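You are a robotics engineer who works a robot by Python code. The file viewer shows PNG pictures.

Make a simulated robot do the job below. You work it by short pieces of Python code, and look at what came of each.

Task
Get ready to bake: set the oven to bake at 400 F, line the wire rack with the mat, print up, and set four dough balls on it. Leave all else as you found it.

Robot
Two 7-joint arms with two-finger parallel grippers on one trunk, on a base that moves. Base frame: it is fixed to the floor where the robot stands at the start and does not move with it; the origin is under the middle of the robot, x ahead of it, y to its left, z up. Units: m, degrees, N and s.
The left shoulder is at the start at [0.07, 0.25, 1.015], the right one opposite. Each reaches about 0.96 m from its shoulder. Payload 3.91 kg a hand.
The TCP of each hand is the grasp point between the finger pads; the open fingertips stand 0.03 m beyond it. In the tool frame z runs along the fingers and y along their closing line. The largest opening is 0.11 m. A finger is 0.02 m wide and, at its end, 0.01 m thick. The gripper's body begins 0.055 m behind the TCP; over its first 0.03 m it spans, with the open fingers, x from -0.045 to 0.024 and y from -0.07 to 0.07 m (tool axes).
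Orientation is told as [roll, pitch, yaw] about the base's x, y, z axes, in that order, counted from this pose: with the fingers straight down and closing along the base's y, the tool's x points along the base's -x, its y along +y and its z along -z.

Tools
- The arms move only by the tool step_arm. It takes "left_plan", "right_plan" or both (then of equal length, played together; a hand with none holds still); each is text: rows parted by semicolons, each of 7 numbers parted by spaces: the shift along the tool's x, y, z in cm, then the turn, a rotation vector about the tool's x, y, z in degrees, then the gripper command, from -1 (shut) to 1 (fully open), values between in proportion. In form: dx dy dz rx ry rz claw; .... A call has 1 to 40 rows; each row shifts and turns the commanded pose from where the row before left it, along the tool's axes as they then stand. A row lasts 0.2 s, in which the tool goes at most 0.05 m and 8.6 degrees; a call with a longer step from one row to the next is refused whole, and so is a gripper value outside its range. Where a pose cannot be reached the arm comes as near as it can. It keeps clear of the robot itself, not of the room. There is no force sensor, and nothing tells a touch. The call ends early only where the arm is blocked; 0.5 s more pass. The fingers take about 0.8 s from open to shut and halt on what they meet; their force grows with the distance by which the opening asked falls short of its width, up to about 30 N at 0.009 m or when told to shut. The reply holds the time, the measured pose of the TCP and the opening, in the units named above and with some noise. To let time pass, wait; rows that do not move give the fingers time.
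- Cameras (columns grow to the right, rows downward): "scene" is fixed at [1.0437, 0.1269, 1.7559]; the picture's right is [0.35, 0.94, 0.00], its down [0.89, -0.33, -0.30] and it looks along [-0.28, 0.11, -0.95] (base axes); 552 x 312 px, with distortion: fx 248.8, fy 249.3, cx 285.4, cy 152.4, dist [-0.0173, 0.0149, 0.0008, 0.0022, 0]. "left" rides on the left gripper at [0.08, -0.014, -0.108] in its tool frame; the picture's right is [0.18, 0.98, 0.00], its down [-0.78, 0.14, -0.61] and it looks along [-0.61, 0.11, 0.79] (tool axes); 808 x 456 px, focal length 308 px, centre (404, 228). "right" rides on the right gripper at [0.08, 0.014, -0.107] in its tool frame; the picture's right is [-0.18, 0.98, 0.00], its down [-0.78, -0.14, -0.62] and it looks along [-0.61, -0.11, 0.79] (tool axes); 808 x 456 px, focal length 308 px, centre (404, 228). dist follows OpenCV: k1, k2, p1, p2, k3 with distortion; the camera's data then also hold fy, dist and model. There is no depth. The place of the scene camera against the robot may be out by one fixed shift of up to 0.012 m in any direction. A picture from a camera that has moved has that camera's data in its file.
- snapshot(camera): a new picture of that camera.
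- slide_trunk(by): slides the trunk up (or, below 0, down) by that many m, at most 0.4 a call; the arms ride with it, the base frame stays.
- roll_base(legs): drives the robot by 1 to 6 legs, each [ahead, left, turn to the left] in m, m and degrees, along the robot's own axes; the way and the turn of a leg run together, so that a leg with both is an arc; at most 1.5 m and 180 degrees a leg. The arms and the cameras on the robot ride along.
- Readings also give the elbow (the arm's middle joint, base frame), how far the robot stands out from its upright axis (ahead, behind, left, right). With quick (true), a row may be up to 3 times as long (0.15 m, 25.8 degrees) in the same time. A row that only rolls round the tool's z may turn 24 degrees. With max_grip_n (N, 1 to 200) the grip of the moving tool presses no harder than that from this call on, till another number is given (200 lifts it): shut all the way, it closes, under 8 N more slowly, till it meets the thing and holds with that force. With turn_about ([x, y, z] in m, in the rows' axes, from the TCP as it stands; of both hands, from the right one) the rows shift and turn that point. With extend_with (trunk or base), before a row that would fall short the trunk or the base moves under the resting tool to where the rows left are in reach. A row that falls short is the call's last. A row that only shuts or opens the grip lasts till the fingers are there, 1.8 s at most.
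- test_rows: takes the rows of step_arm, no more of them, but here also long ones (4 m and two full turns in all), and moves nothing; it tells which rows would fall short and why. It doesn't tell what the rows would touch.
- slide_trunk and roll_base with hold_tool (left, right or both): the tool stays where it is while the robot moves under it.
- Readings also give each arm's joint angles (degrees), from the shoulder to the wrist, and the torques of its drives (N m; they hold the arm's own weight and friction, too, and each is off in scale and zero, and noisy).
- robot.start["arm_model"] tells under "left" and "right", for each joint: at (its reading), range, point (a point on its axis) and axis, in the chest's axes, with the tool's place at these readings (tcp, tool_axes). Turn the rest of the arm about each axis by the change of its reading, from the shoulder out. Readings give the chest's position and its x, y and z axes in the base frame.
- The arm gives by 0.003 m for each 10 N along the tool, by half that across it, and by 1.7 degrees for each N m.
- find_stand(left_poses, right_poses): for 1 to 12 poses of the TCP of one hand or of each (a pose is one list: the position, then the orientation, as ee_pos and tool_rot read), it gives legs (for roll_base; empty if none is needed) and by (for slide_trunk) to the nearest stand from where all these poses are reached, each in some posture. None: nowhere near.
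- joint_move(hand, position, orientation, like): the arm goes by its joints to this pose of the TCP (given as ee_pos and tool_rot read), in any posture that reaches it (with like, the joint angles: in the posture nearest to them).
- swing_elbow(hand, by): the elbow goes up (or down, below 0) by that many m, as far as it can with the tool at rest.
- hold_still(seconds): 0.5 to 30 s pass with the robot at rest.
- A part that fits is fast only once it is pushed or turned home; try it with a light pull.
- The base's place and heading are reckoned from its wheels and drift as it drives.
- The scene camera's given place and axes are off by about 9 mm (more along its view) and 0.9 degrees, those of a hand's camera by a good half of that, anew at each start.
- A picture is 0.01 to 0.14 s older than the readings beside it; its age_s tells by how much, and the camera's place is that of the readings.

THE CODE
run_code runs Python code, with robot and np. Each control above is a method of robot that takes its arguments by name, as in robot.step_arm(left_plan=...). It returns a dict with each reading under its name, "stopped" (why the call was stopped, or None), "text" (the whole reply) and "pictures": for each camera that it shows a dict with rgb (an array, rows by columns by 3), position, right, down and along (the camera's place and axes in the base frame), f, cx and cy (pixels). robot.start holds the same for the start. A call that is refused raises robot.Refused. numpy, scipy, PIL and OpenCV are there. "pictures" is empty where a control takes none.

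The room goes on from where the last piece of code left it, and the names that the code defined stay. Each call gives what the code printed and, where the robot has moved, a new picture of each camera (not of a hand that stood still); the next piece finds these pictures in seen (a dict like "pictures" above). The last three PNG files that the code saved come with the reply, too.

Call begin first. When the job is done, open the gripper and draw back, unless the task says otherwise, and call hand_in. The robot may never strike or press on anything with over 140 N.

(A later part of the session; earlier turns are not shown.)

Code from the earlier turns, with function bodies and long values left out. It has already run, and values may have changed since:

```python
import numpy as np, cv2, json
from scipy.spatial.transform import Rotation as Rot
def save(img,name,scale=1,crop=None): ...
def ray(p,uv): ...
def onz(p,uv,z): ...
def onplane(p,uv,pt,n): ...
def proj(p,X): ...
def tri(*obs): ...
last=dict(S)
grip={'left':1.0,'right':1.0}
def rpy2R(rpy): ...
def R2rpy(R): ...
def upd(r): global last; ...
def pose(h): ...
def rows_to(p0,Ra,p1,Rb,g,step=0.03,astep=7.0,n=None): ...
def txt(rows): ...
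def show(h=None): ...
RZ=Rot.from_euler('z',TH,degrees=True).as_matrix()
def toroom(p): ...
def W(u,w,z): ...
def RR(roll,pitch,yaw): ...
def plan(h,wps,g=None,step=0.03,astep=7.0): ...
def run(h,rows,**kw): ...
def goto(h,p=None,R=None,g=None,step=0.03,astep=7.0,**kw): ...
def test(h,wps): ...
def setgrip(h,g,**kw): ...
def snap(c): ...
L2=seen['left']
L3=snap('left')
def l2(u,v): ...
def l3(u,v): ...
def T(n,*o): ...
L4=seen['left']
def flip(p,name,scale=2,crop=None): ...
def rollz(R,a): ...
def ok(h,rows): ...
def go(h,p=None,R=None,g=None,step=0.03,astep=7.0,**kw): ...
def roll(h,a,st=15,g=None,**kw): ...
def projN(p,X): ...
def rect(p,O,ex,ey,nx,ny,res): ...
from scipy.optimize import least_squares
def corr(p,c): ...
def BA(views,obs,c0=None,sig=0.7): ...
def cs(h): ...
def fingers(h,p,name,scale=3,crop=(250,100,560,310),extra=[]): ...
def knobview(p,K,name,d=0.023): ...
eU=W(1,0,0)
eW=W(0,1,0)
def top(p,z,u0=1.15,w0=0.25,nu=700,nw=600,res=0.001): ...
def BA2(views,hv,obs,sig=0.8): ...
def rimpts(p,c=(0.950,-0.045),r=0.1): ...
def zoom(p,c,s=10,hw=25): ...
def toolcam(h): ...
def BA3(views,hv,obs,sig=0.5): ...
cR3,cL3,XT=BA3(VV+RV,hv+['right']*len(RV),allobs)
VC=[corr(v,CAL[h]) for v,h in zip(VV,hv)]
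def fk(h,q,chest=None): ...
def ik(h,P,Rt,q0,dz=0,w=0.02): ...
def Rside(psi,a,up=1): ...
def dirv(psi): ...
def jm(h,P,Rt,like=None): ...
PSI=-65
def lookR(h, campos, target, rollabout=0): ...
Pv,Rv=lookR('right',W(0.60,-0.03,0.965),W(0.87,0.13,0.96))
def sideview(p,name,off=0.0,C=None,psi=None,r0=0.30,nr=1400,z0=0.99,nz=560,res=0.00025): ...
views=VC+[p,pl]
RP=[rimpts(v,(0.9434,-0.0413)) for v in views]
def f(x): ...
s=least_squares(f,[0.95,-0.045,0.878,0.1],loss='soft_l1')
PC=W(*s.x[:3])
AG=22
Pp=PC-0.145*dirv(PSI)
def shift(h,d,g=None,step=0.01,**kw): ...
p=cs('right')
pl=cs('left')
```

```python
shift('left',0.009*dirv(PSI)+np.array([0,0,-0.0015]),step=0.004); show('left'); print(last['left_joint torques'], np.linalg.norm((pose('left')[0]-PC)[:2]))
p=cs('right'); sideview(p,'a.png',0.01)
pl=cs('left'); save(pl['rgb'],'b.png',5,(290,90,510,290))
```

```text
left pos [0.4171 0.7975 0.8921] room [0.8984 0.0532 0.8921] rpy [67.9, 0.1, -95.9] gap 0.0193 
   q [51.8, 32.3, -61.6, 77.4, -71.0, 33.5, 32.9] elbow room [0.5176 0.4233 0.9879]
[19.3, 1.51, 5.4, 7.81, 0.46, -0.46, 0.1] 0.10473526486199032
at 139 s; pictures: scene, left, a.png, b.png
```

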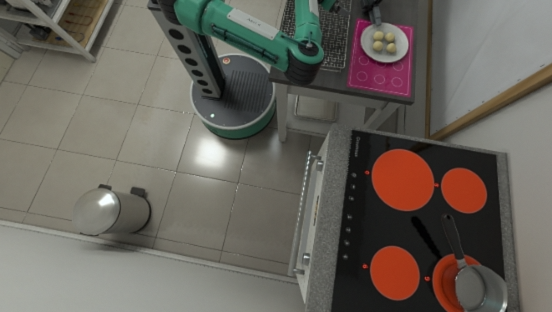

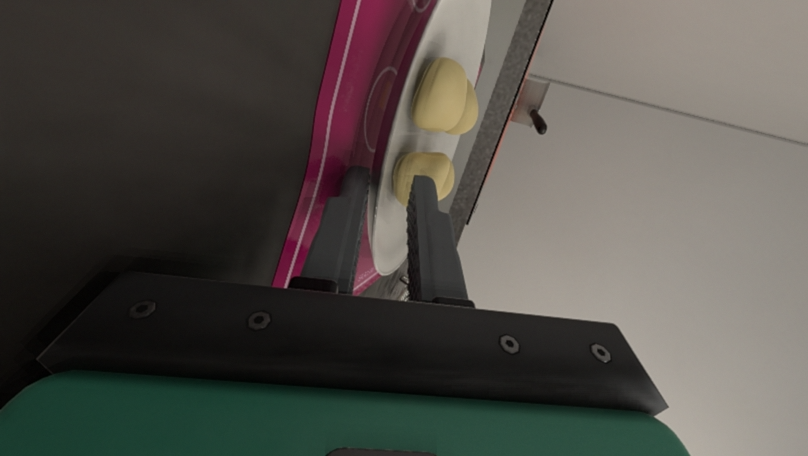

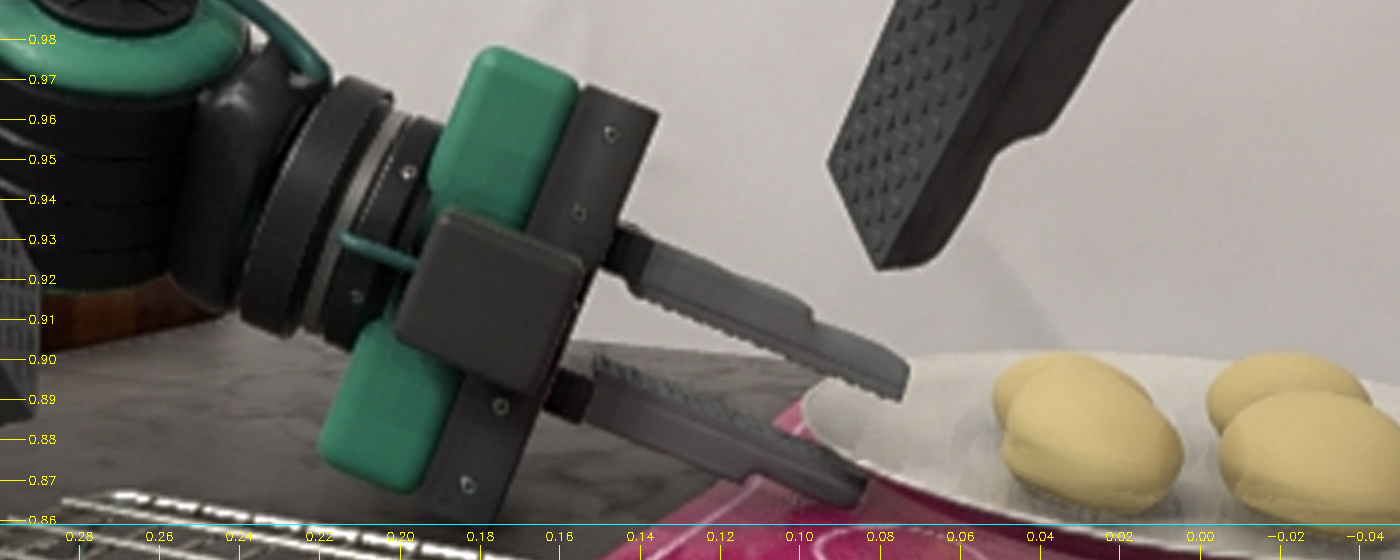

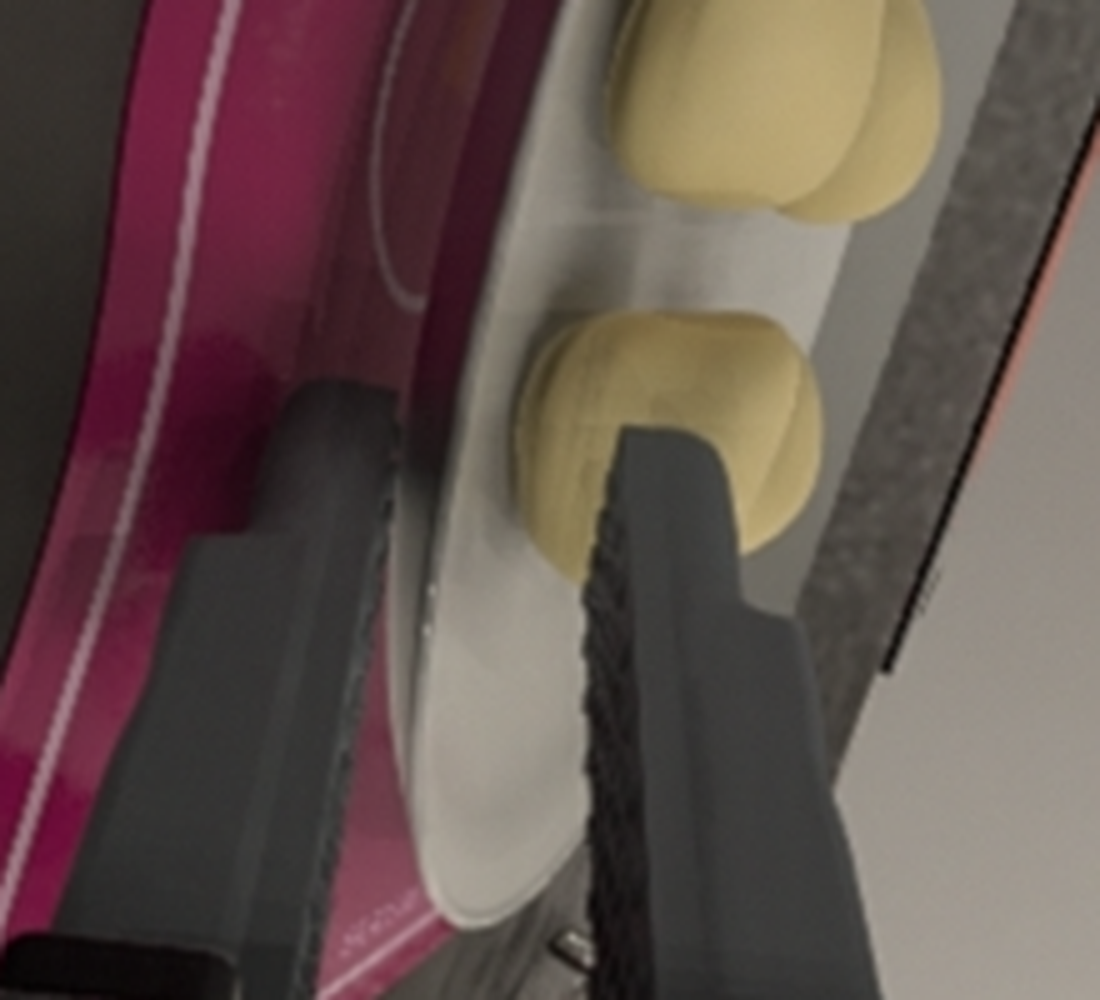

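```python
run('left',[[0,0,0,0,0,0,g] for g in np.linspace(-0.68,-0.83,5)]); show('left')
p=cs('right'); a=sideview(p,None,0.0,r0=0.22)
run('left',[[0,0,0,0,0,0,g] for g in np.linspace(-0.85,-1,6)]+[[0,0,0,0,0,0,-1]]*3); show('left'); print(last['left_joint torques'])
p=cs('right'); b=sideview(p,None,0.0,r0=0.22); save(np.vstack([a,b]),'a.png')
pl=cs('left'); save(pl['rgb'],'b.png',5,(290,90,510,290))
```

```text
left pos [0.4182 0.7976 0.8903] room [0.8991 0.0523 0.8903] rpy [67.2, 0.2, -95.9] gap 0.01 
   q [52.3, 32.3, -62.3, 77.4, -71.7, 33.4, 33.7] elbow room [0.5159 0.4202 0.9905]
left pos [0.4201 0.798  0.8901] room [0.9004 0.0509 0.8901] rpy [66.8, 0.2, -95.9] gap 0.0044 
   q [52.6, 32.4, -62.8, 77.5, -72.1, 33.5, 34.5] elbow room [0.5192 0.4218 0.9913]
[21.72, 1.25, 7.47, 8.62, 1.12, -0.82, 0.1]
at 144 s; pictures: scene, left, a.png, b.png
```

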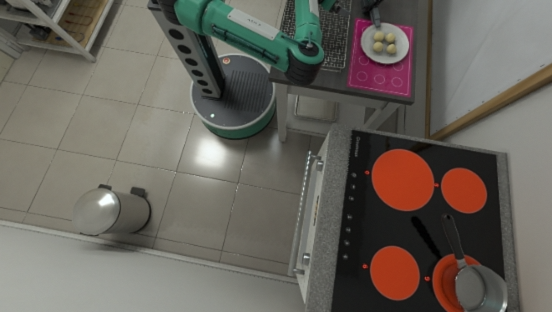

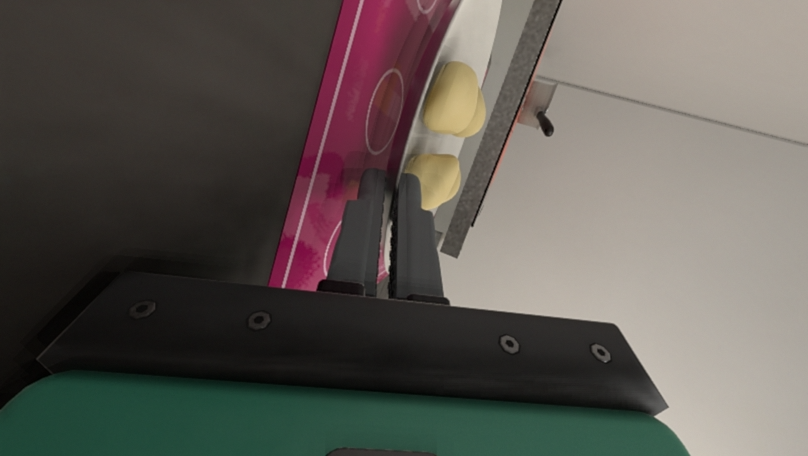

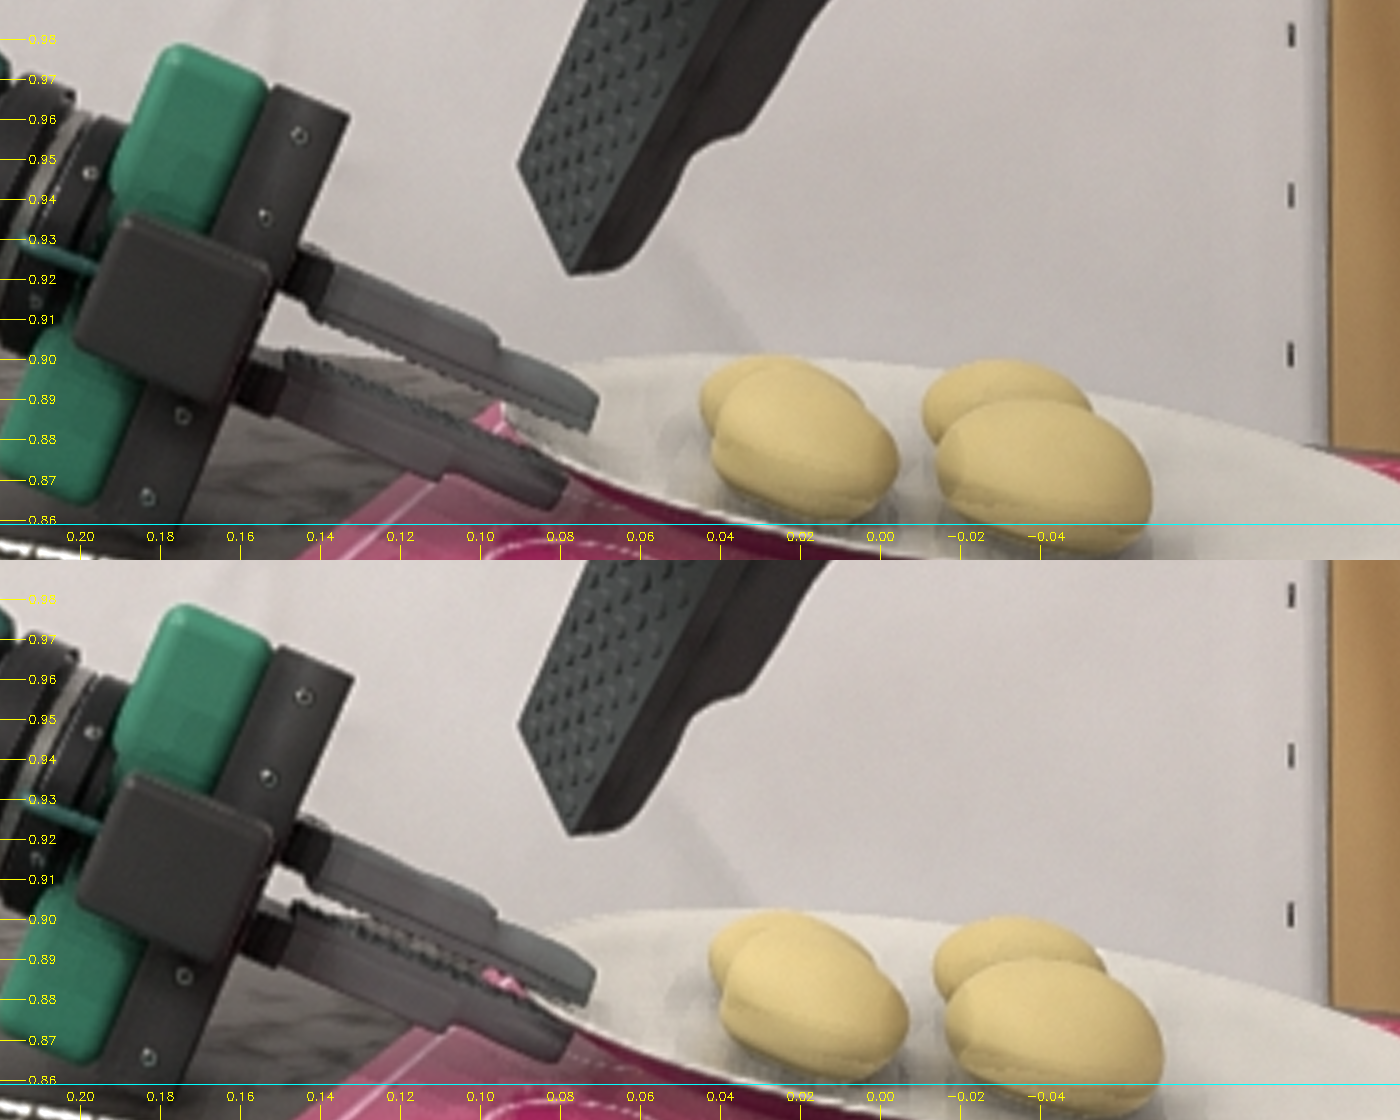

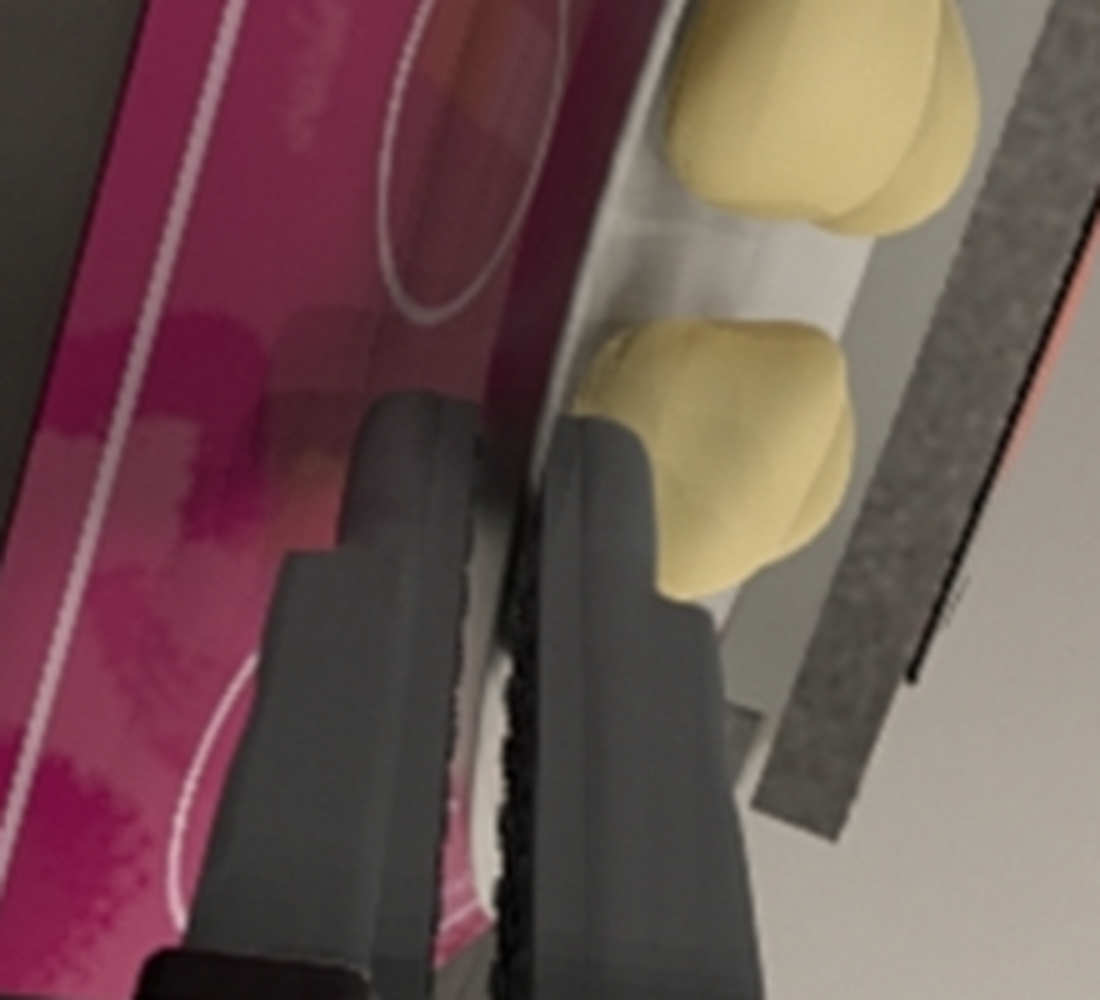

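```python
def rimpts2(p,C,n,r=0.1,mode='pink'):
    im=p['rgb'].astype(np.float32); pts=[]
    g=im[...,1]; pink=im[...,0]-im[...,1]; yel=im[...,1]-im[...,2]
    e1=np.cross(n,[0,1,0]);e1/=np.linalg.norm(e1);e2=np.cross(n,e1)
    for a in np.radians(np.arange(0,360,4)):
        rr=np.arange(r-0.02,r+0.025,0.0003)
        X=C+rr[:,None]*(np.cos(a)*e1+np.sin(a)*e2)
        uv=projN(p,X).astype(np.float32)
        if not((uv>2).all() and (uv[:,0]<p['rgb'].shape[1]-3).all() and (uv[:,1]<290).all()): continue
        S_=lambda A: cv2.remap(A,uv[None,:,0],uv[None,:,1],cv2.INTER_LINEAR)[0]
        gg=S_(g);pk=S_(pink)
        if gg[:10].mean()<110 or S_(yel)[:10].mean()>30 or np.median(gg[-15:])>gg[:10].mean()*0.7: continue
        if mode=='pink' and pk[-10:].mean()<25: continue
        th=(gg[:10].mean()+np.median(gg[-15:]))/2
        i=np.argmax(gg<th); pts.append(uv[i])
    return pts
def fitplate(views,C,mode='pink'):
    n=np.array([0,0,1.]);x=np.r_[toroom(C),0,0]
    for it in range(2):
        n=RZ@np.array([x[3],x[4],1]);n/=np.linalg.norm(n)
        RP=[rimpts2(v,W(*x[:3]),n,mode=mode) for v in views]
        def f(x):
            n=RZ@np.array([x[3],x[4],1]);n/=np.linalg.norm(n);C=W(*x[:3]);out=[]
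            for v,pts in zip(views,RP):
                for uv in pts:
                    X=onplane(v,uv,C,n); d=(X-v['position']);d/=np.linalg.norm(d)
                    rad=(X-C)/np.linalg.norm(X-C); t=np.cross(n,rad); m=np.cross(t,d); m/=np.linalg.norm(m)
                    out.append((np.linalg.norm(X-C)-0.1)*abs(m@rad))
            return np.array(out)*1000
        s=least_squares(f,x,loss='cauchy',f_scale=0.7);x=s.x
    print('plate',x[:3],'normal tilt deg',np.degrees(x[3:]),[len(a) for a in RP],np.median(abs(s.fun)))
    return x
fitplate([p,pl],PC+0.012*dirv(PSI))
shift('left',[0,0,0.015],step=0.003); show('left'); print(last['left_joint torques'])
p=cs('right'); sideview(p,'a.png',0.0,r0=0.22)
pl=cs('left'); save(pl['rgb'],'b.png',5,(290,90,510,290))
fitplate([p,pl],PC+0.012*dirv(PSI)+[0,0,0.012])
```

```text
plate [ 0.9548 -0.0487  0.8813] normal tilt deg [-1.8111 -1.7943] [18, 1] 0.18406768335796067
left pos [0.4184 0.797  0.904 ] room [0.8987 0.0518 0.904 ] rpy [68.2, 0.5, -95.9] gap 0.0044 
   q [52.8, 33.0, -62.0, 78.9, -71.7, 33.1, 34.6] elbow room [0.517  0.4255 0.9971]
[25.01, 1.63, 10.25, 9.26, 1.34, -1.26, 0.1]
plate [ 0.9509 -0.0469  0.8997] normal tilt deg [-2.411  -1.0081] [12, 2] 0.11041105739700142
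at 146 s; pictures: scene, left, a.png, b.png
```

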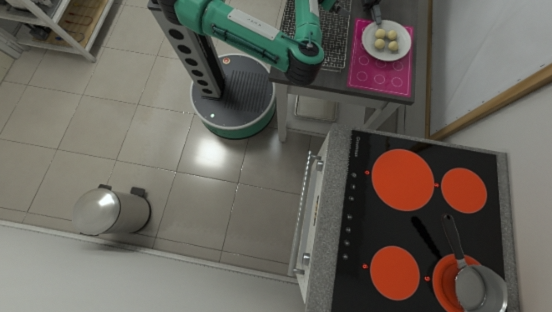

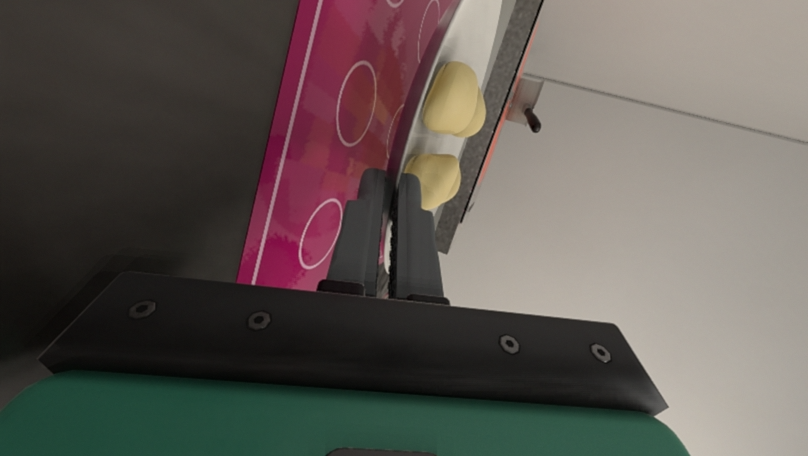

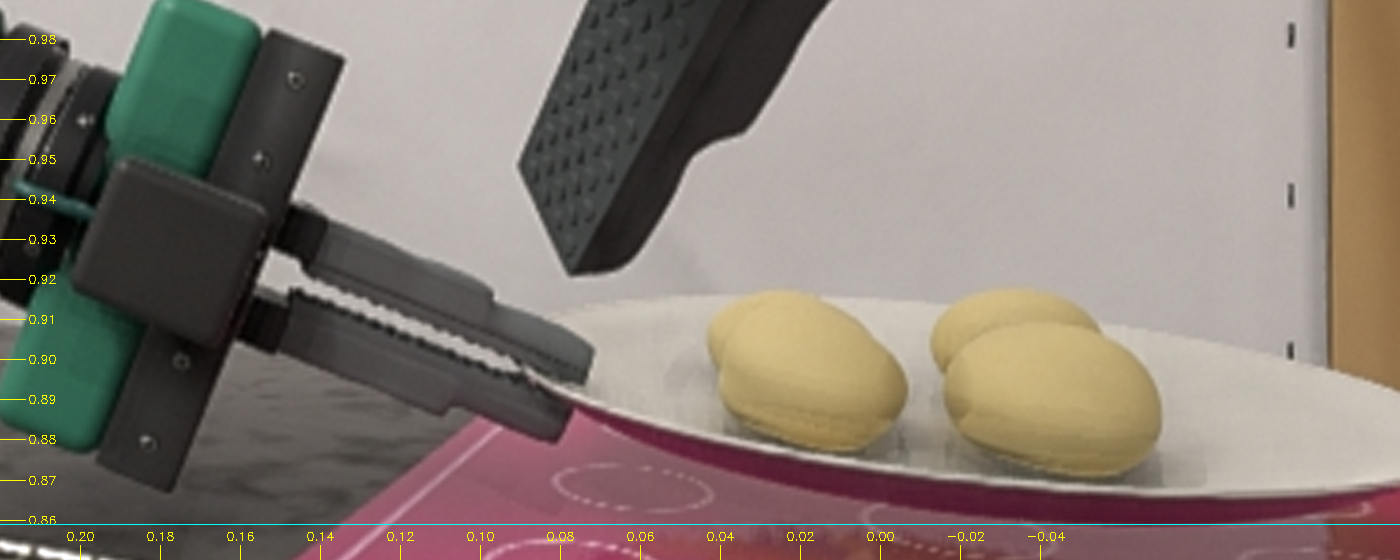

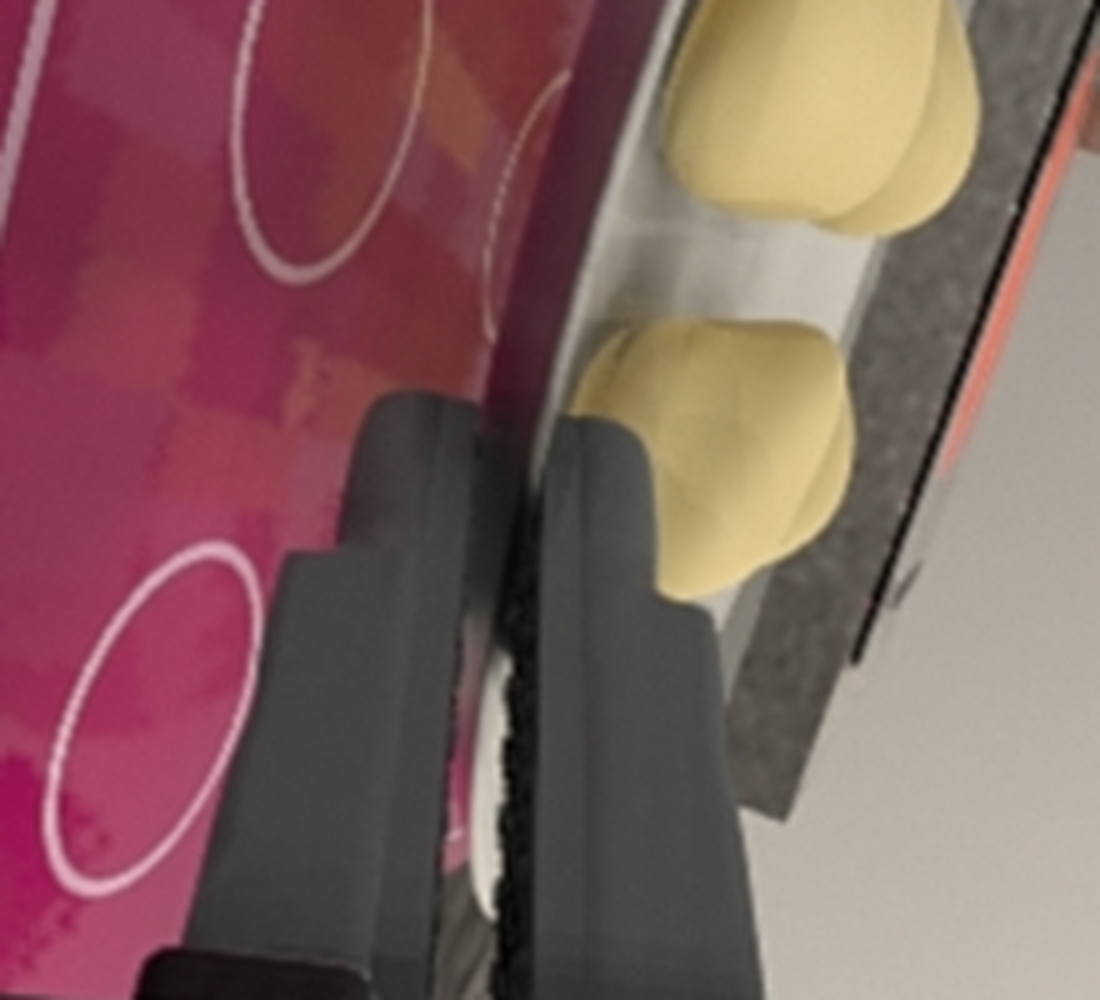

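```python
PG,RG=pose('left'); PCg=W(0.9505,-0.049,0.8947)
relC=RG.T@(PCg-PG); print(relC)
def platepose(C,psi):
    Rt=Rot.from_euler('z',psi-PSI,degrees=True).as_matrix()@RG
    return np.array(C)-Rt@relC,Rt
def carry(Cs,psis,step=0.012,astep=3.0):
    rows=plan('left',[platepose(C,s) for C,s in zip(Cs,psis)],-1,step,astep)
    if not ok('left',rows): raise Exception('reach')
    run('left',rows); show('left')
shift('left',[0,0,0.035],step=0.007)
carry([W(0.952,0.03,0.932),W(0.955,0.11,0.932)],[-55,-40])
```

```text
[0.0041 0.0334 0.1087]
left pos [0.2896 0.8361 0.9443] room [0.8658 0.1824 0.9443] rpy [67.7, 0.2, -71.4] gap 0.0043 
   q [52.0, 53.1, -64.7, 100.6, -119.4, 20.1, 96.7] elbow room [0.4412 0.5298 1.0398]
at 151 s; pictures: scene, left
```

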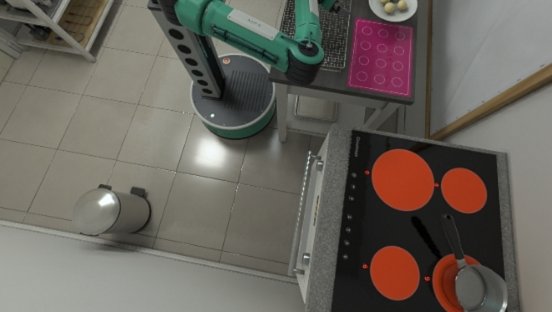

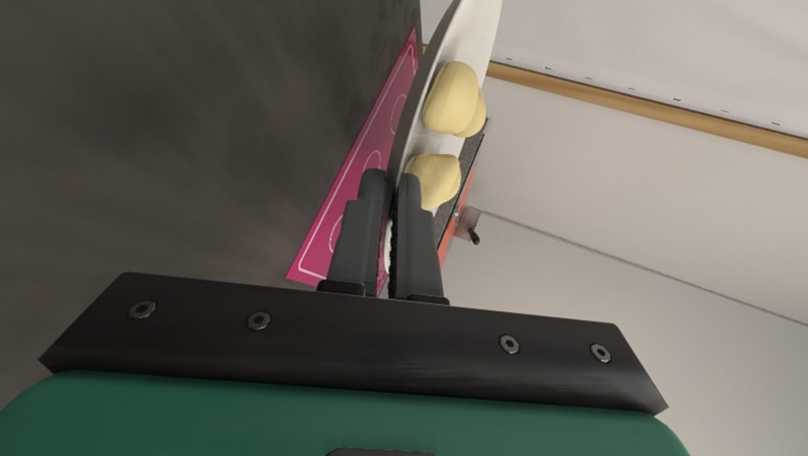

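```python
for psi,cw in ((-3,0.265),(-10,0.26),(-15,0.255)):
    Pt,Rt=platepose(W(0.96,cw,0.93),psi)
    rows=plan('left',[(Pt,Rt),(Pt-[0,0,0.05],Rt)],-1,0.012,3)
    print(psi,ok('left',rows),ik('left',Pt-[0,0,0.05],Rt,last['left_joint angles']),'cam',toroom(Pt-[0,0,0.05]+Rt@[0.08,-0.014,-0.108]))
T('board top FR',(VC[5],(609,249)),(VC[0],(686,282)),(VC[6],(1412-808,323)))
print(toroom(onz(VC[7],(770,650-456),0.9)))
Pv,Rv=lookR('right',W(0.64,-0.06,0.98),W(0.85,0.26,0.95))
go('right',Pv,Rv); show('right')
```

```text
TEST: left hand would fall short: row 12, 13 (row 12: joint 5 at its end (1 is at the shoulder); short by 0.005 m and 2.0 degrees; another posture of the arm reaches the last pose; with extend_with the robot looks for a place from which the rows are in reach)
-3 False (array([  15.7155,  -16.0808,   23.3673,  106.4457, -164.    ,   54.915 ,
         52.1043]), np.float64(0.7975424039776642), array([0.3625, 0.1186, 0.8251])) cam [0.7453 0.3516 0.9171]
-10 True (array([  11.039 ,   13.1334,    1.3506,  105.3252, -156.5289,   48.5903,
         80.3775]), np.float64(0.0005917338719177611), array([0.3334, 0.3129, 0.8138])) cam [0.7575 0.3721 0.9171]
-15 True (array([  11.5779,   18.9499,   -0.9602,  103.7429, -147.6741,   46.8371,
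         77.9463]), np.float64(0.00045632350621103155), array([0.3345, 0.3512, 0.8255])) cam [0.768  0.3843 0.9171]
board top FR [1.0938 0.4115 0.8658] [0.0073, 0.0112, 0.0152]
[0.6536 0.4049 0.9   ]
right pos [0.3235 0.6382 0.9673] room [0.7137 0.0514 0.9673] rpy [-11.0, -46.4, 130.8] gap 0.1098 
   q [93.0, 23.8, -108.2, 113.8, -135.7, 38.8, -131.7] elbow room [ 0.6129 -0.4187  1.2053]
at 152 s; pictures: scene, right
```

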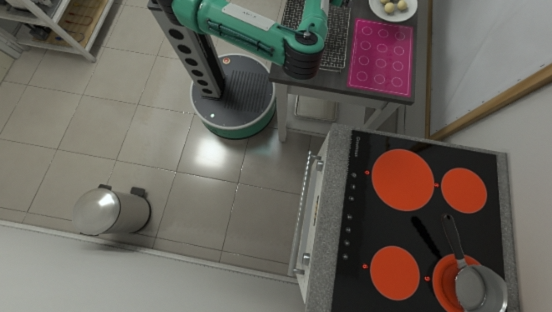

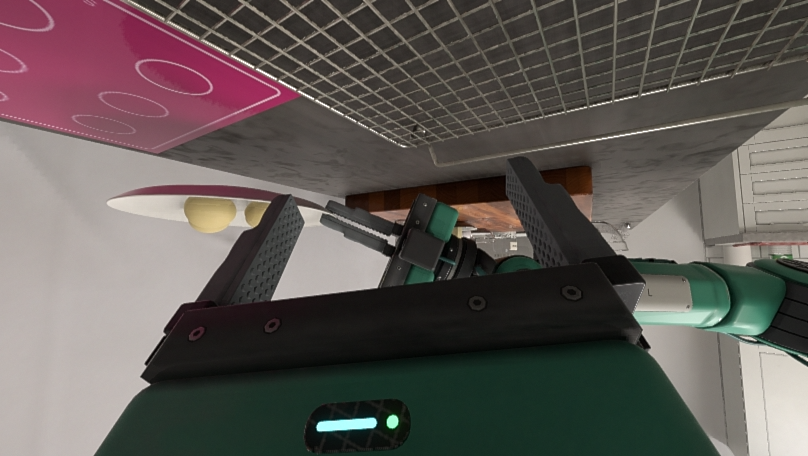

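```python
p=cs('right')
B=onz(p,(591,165),0.858); print('near corner bottom',toroom(B),'top',toroom(onplane(p,(592,194),B,eW)))
print('far',toroom(onz(p,(346,195),0.858)))
l4=corr(L4,cL3); l2_=corr(L2,cL3); l3_=corr(L3,cL3)
save(np.hstack([top(l4,0.903,1.15,1.1,700,800),top(l3_,0.903,1.15,1.1,700,800)]),'a.png')
for psi,C in ((-20,(0.76,0.53)),(-10,(0.76,0.53)),(0,(0.76,0.53))):
    Pt,Rt=platepose(W(*C,0.925),psi)
    print(psi,ik('left',Pt,Rt,[90,100,-110,110,-130,20,120]),toroom(Pt))
    rows=plan('left',[(pose('left')[0]+[0,0,0.05],None),(Pt+[0,0,0.05],Rt),(Pt,Rt)],-1,0.02,3); print(len(rows),ok('left',rows))
```

```text
near corner bottom [0.65   0.4086 0.858 ] top [0.6506 0.4086 0.8968]
far [1.0673 0.3808 0.858 ]
-20 (array([ -10.5541,  109.5704,  -43.6181,  103.6199, -107.8445,  -37.2245,
        108.1797]), np.float64(0.00018347812253766694), array([0.2745, 0.6028, 1.3084])) [0.652  0.5646 0.9343]
28 True
-10 (array([ 14.654 , 104.879 , -60.7898, 112.1023, -85.4459, -25.6876,
        84.2367]), np.float64(7.766823466897604e-05), array([0.2257, 0.6121, 1.2777])) [0.6477 0.5454 0.9343]
28 True
0 (array([ 134.0301,  122.1156, -147.    ,  119.2357, -143.3132,   20.133 ,
        117.3613]), np.float64(0.0027769534710424164), array([0.1035, 0.5649, 1.0387])) [0.6467 0.5256 0.9343]
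27 True
at 152 s; pictures: scene, a.png
```

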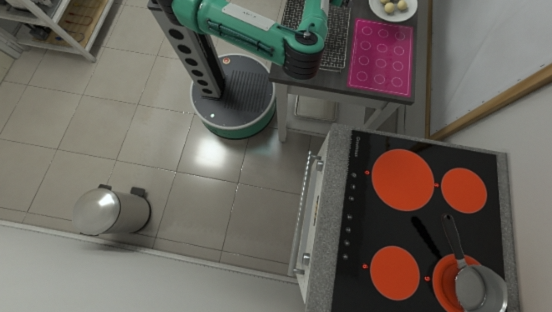

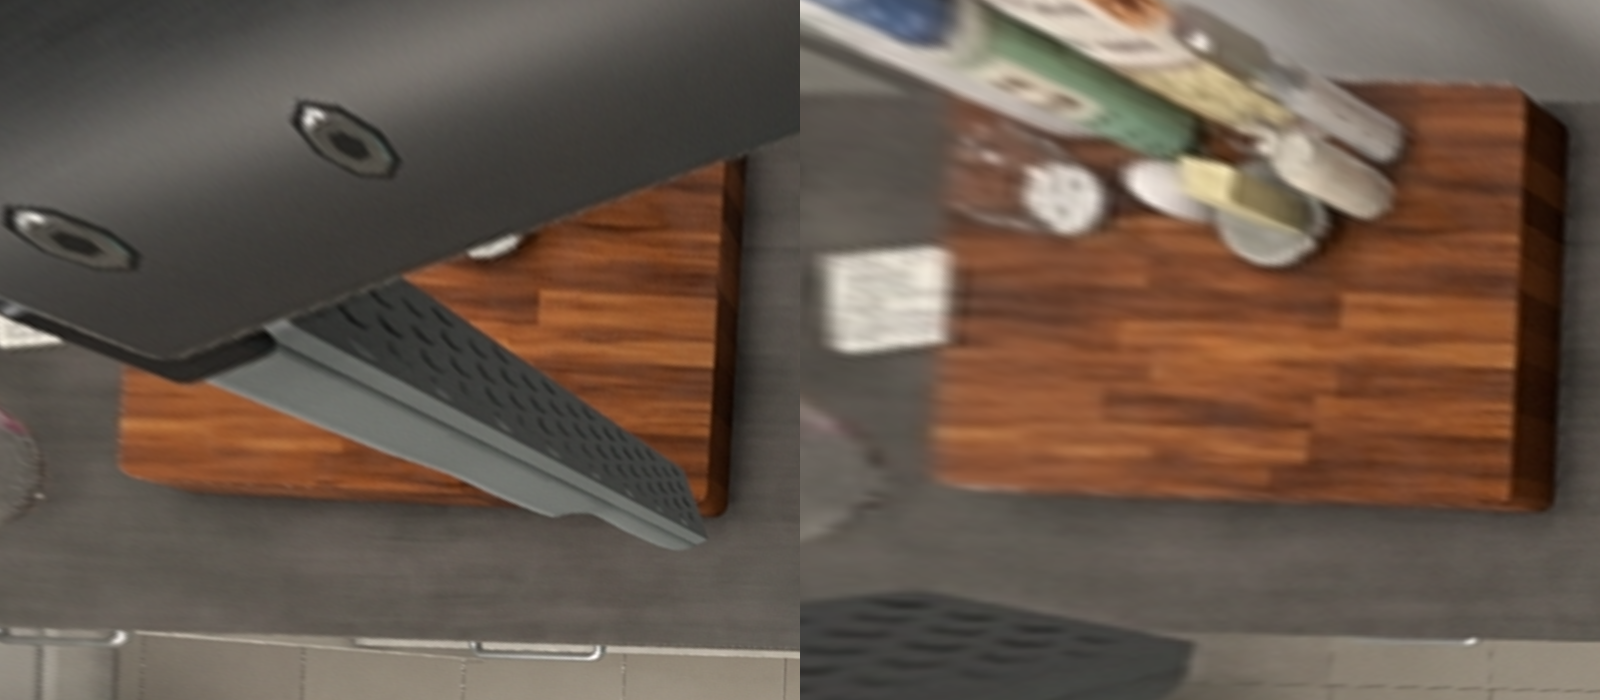

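```python
shift('left',[0,0,0.04],step=0.008)
carry([W(0.88,0.24,0.972),W(0.80,0.34,0.972)],[-33,-25])
```

```text
left pos [0.0293 0.7954 0.981 ] room [0.6969 0.3845 0.981 ] rpy [67.8, 0.6, -55.9] gap 0.0043 
   q [-19.3, 57.0, 17.3, 123.4, -110.3, 35.0, 79.9] elbow room [0.1831 0.5612 0.985 ]
at 160 s; pictures: scene, left
```

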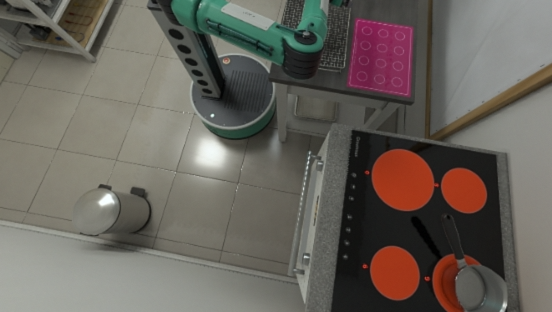

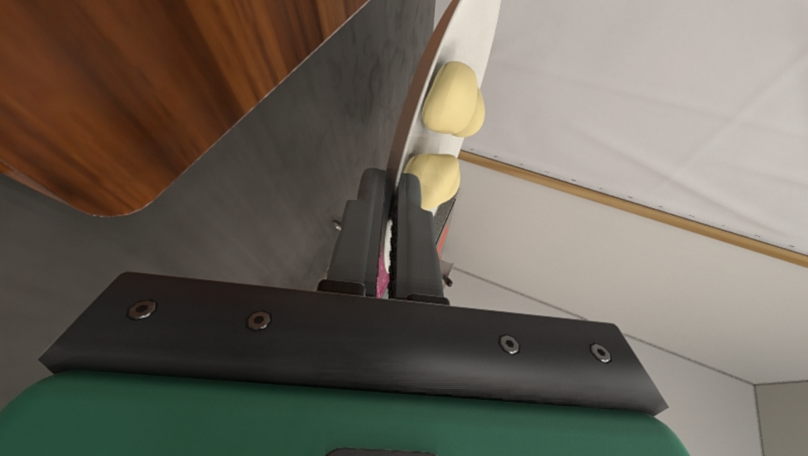

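```python
carry([W(0.77,0.43,0.965),W(0.755,0.52,0.955)],[-17,-8])
Pv,Rv=lookR('right',W(0.66,0.05,0.98),W(0.69,0.52,0.97))
print(ik('right',Pv,Rv,last['right_joint angles']))
go('right',Pv,Rv); show('right')
p=cs('right'); CB=W(0.755,0.52,0.917); sideview(p,'a.png',0,CB,-8,r0=0.22,z0=1.02)
```

```text
left pos [-0.1238  0.8232  0.9659] room [0.6419 0.5301 0.9659] rpy [68.2, 0.2, -39.1] gap 0.0043 
   q [-34.6, 47.6, 39.4, 118.2, -105.7, 35.4, 72.8] elbow room [0.1018 0.5257 0.9707]
(array([ 111.2831,   -1.523 , -128.7737,   98.7339, -127.193 ,   -0.9873,
       -133.104 ]), np.float64(0.0004956483128609132), array([ 0.6174, -0.2492,  1.3268]))
right pos [0.185  0.6661 0.9764] room [0.6662 0.1845 0.9764] rpy [-12.0, -49.4, 161.4] gap 0.1098 
   q [112.1, -1.8, -129.1, 99.4, -107.7, -1.1, -152.2] elbow room [ 0.6148 -0.2475  1.3317]
at 165 s; pictures: scene, right, left, a.png
```

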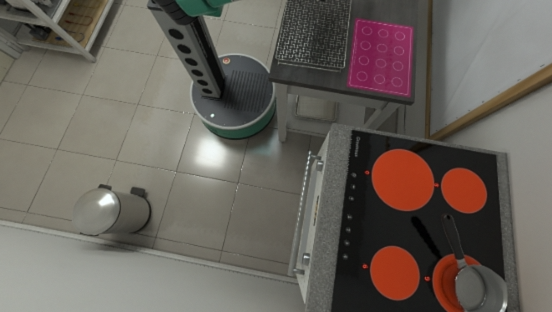

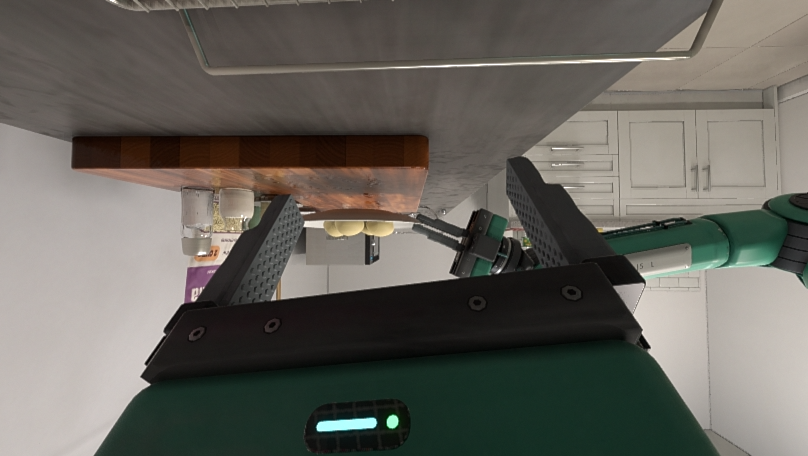

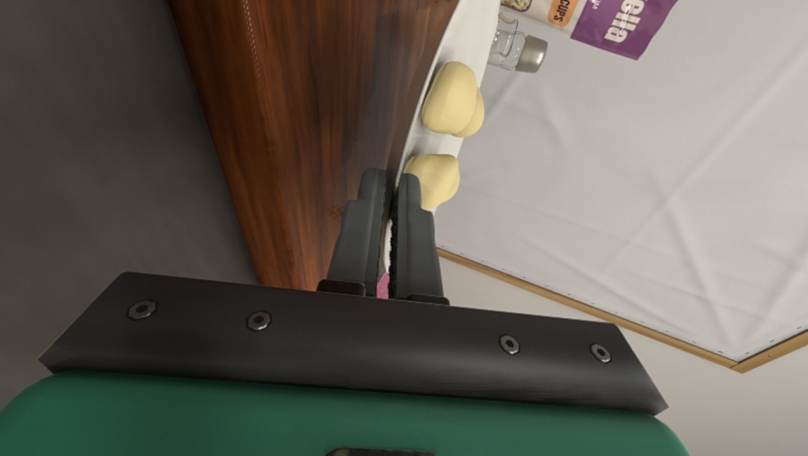

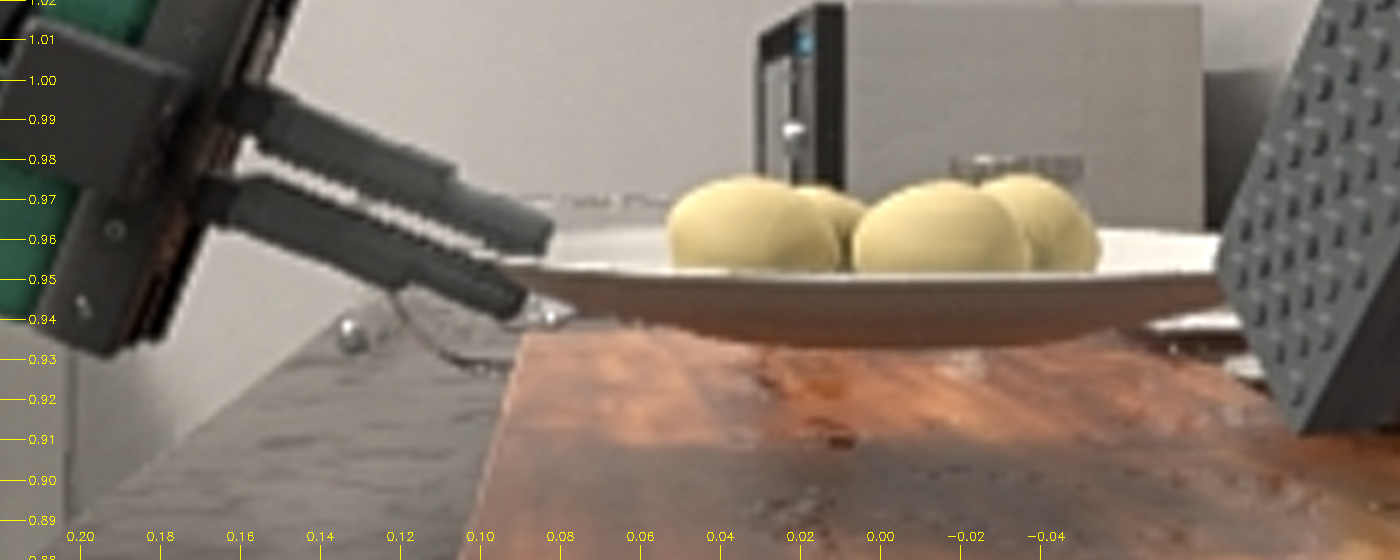

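```python
shift('left',-0.02*eU+np.array([0,0,-0.02]),step=0.007)
shift('left',[0,0,-0.015],step=0.004); show('left'); print(last['left_joint torques'])
CB=W(0.735,0.52,0.917)
p=cs('right'); sideview(p,'a.png',0,CB,-8,r0=0.22,z0=1.0)
```

```text
left pos [-0.1346  0.8066  0.9296] room [0.6221 0.5308 0.9296] rpy [68.2, 0.3, -39.1] gap 0.0043 
   q [-37.5, 44.1, 38.0, 117.3, -102.8, 32.0, 65.6] elbow room [0.0785 0.5069 0.9645]
[0.18, 14.89, 8.64, 11.03, 0.87, -2.03, 0.02]
at 169 s; pictures: scene, left, a.png
```

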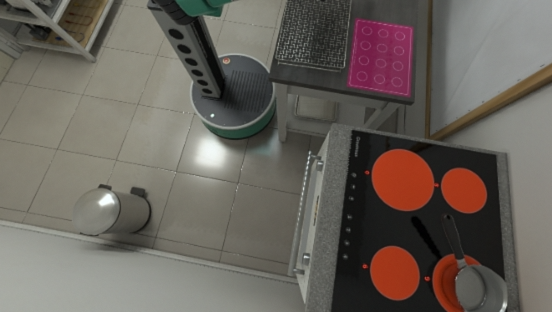

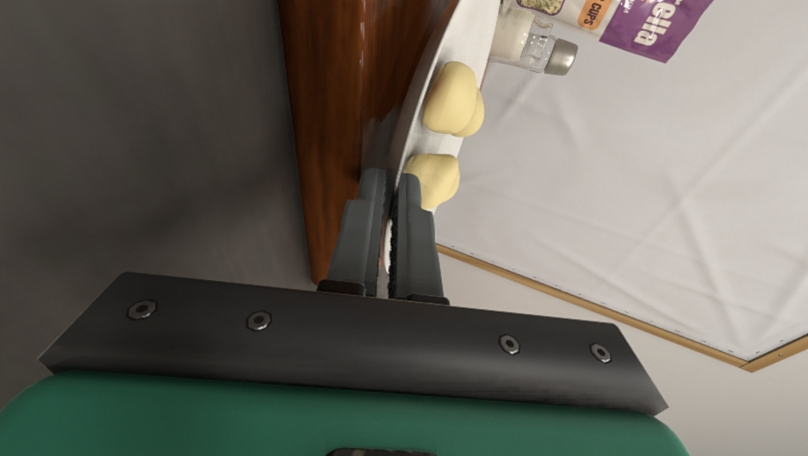

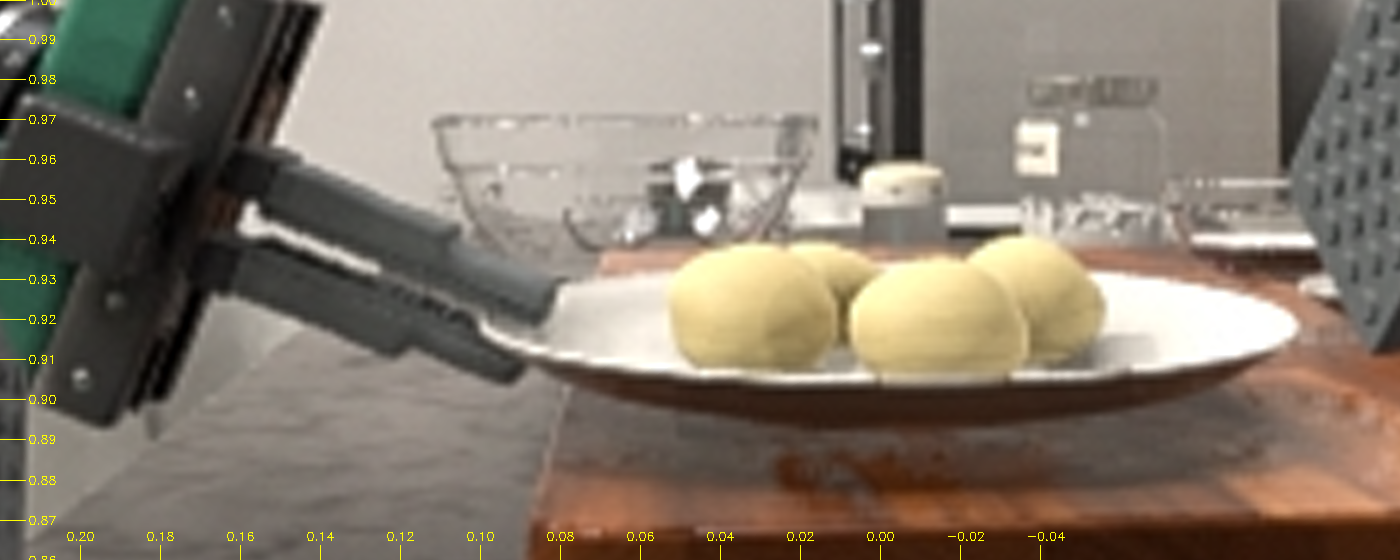

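```python
shift('left',[0,0,-0.003],step=0.002); print(last['left_joint torques'])
PB,RB=pose('left')
run('left',[[0,0,0,0,0,0,g] for g in np.linspace(-0.95,-0.6,8)]+[[0,0,0,0,0,0,-0.6]]); print(last['left_joint torques'])
p=cs('right'); a=sideview(p,None,0,CB,-8,r0=0.22,z0=1.0)
shift('left',-0.05*dirv(-8)+np.array([0,0,0.005]),step=0.008); show('left')
p=cs('right'); b=sideview(p,None,0,CB,-8,r0=0.22,z0=1.0); save(np.vstack([a,b]),'a.png')
```

```text
[0.81, 14.05, 9.78, 9.71, 0.59, -2.02, 0.25]
[-2.4, 12.59, 7.01, 8.92, 0.77, -0.83, -0.02]
left pos [-0.1667  0.7674  0.9311] room [0.5719 0.5381 0.9311] rpy [68.4, 0.1, -39.1] gap 0.0216 
   q [-44.6, 39.0, 45.2, 120.1, -94.2, 33.4, 56.7] elbow room [0.0333 0.4835 0.9701]
at 174 s; pictures: scene, left, a.png
```

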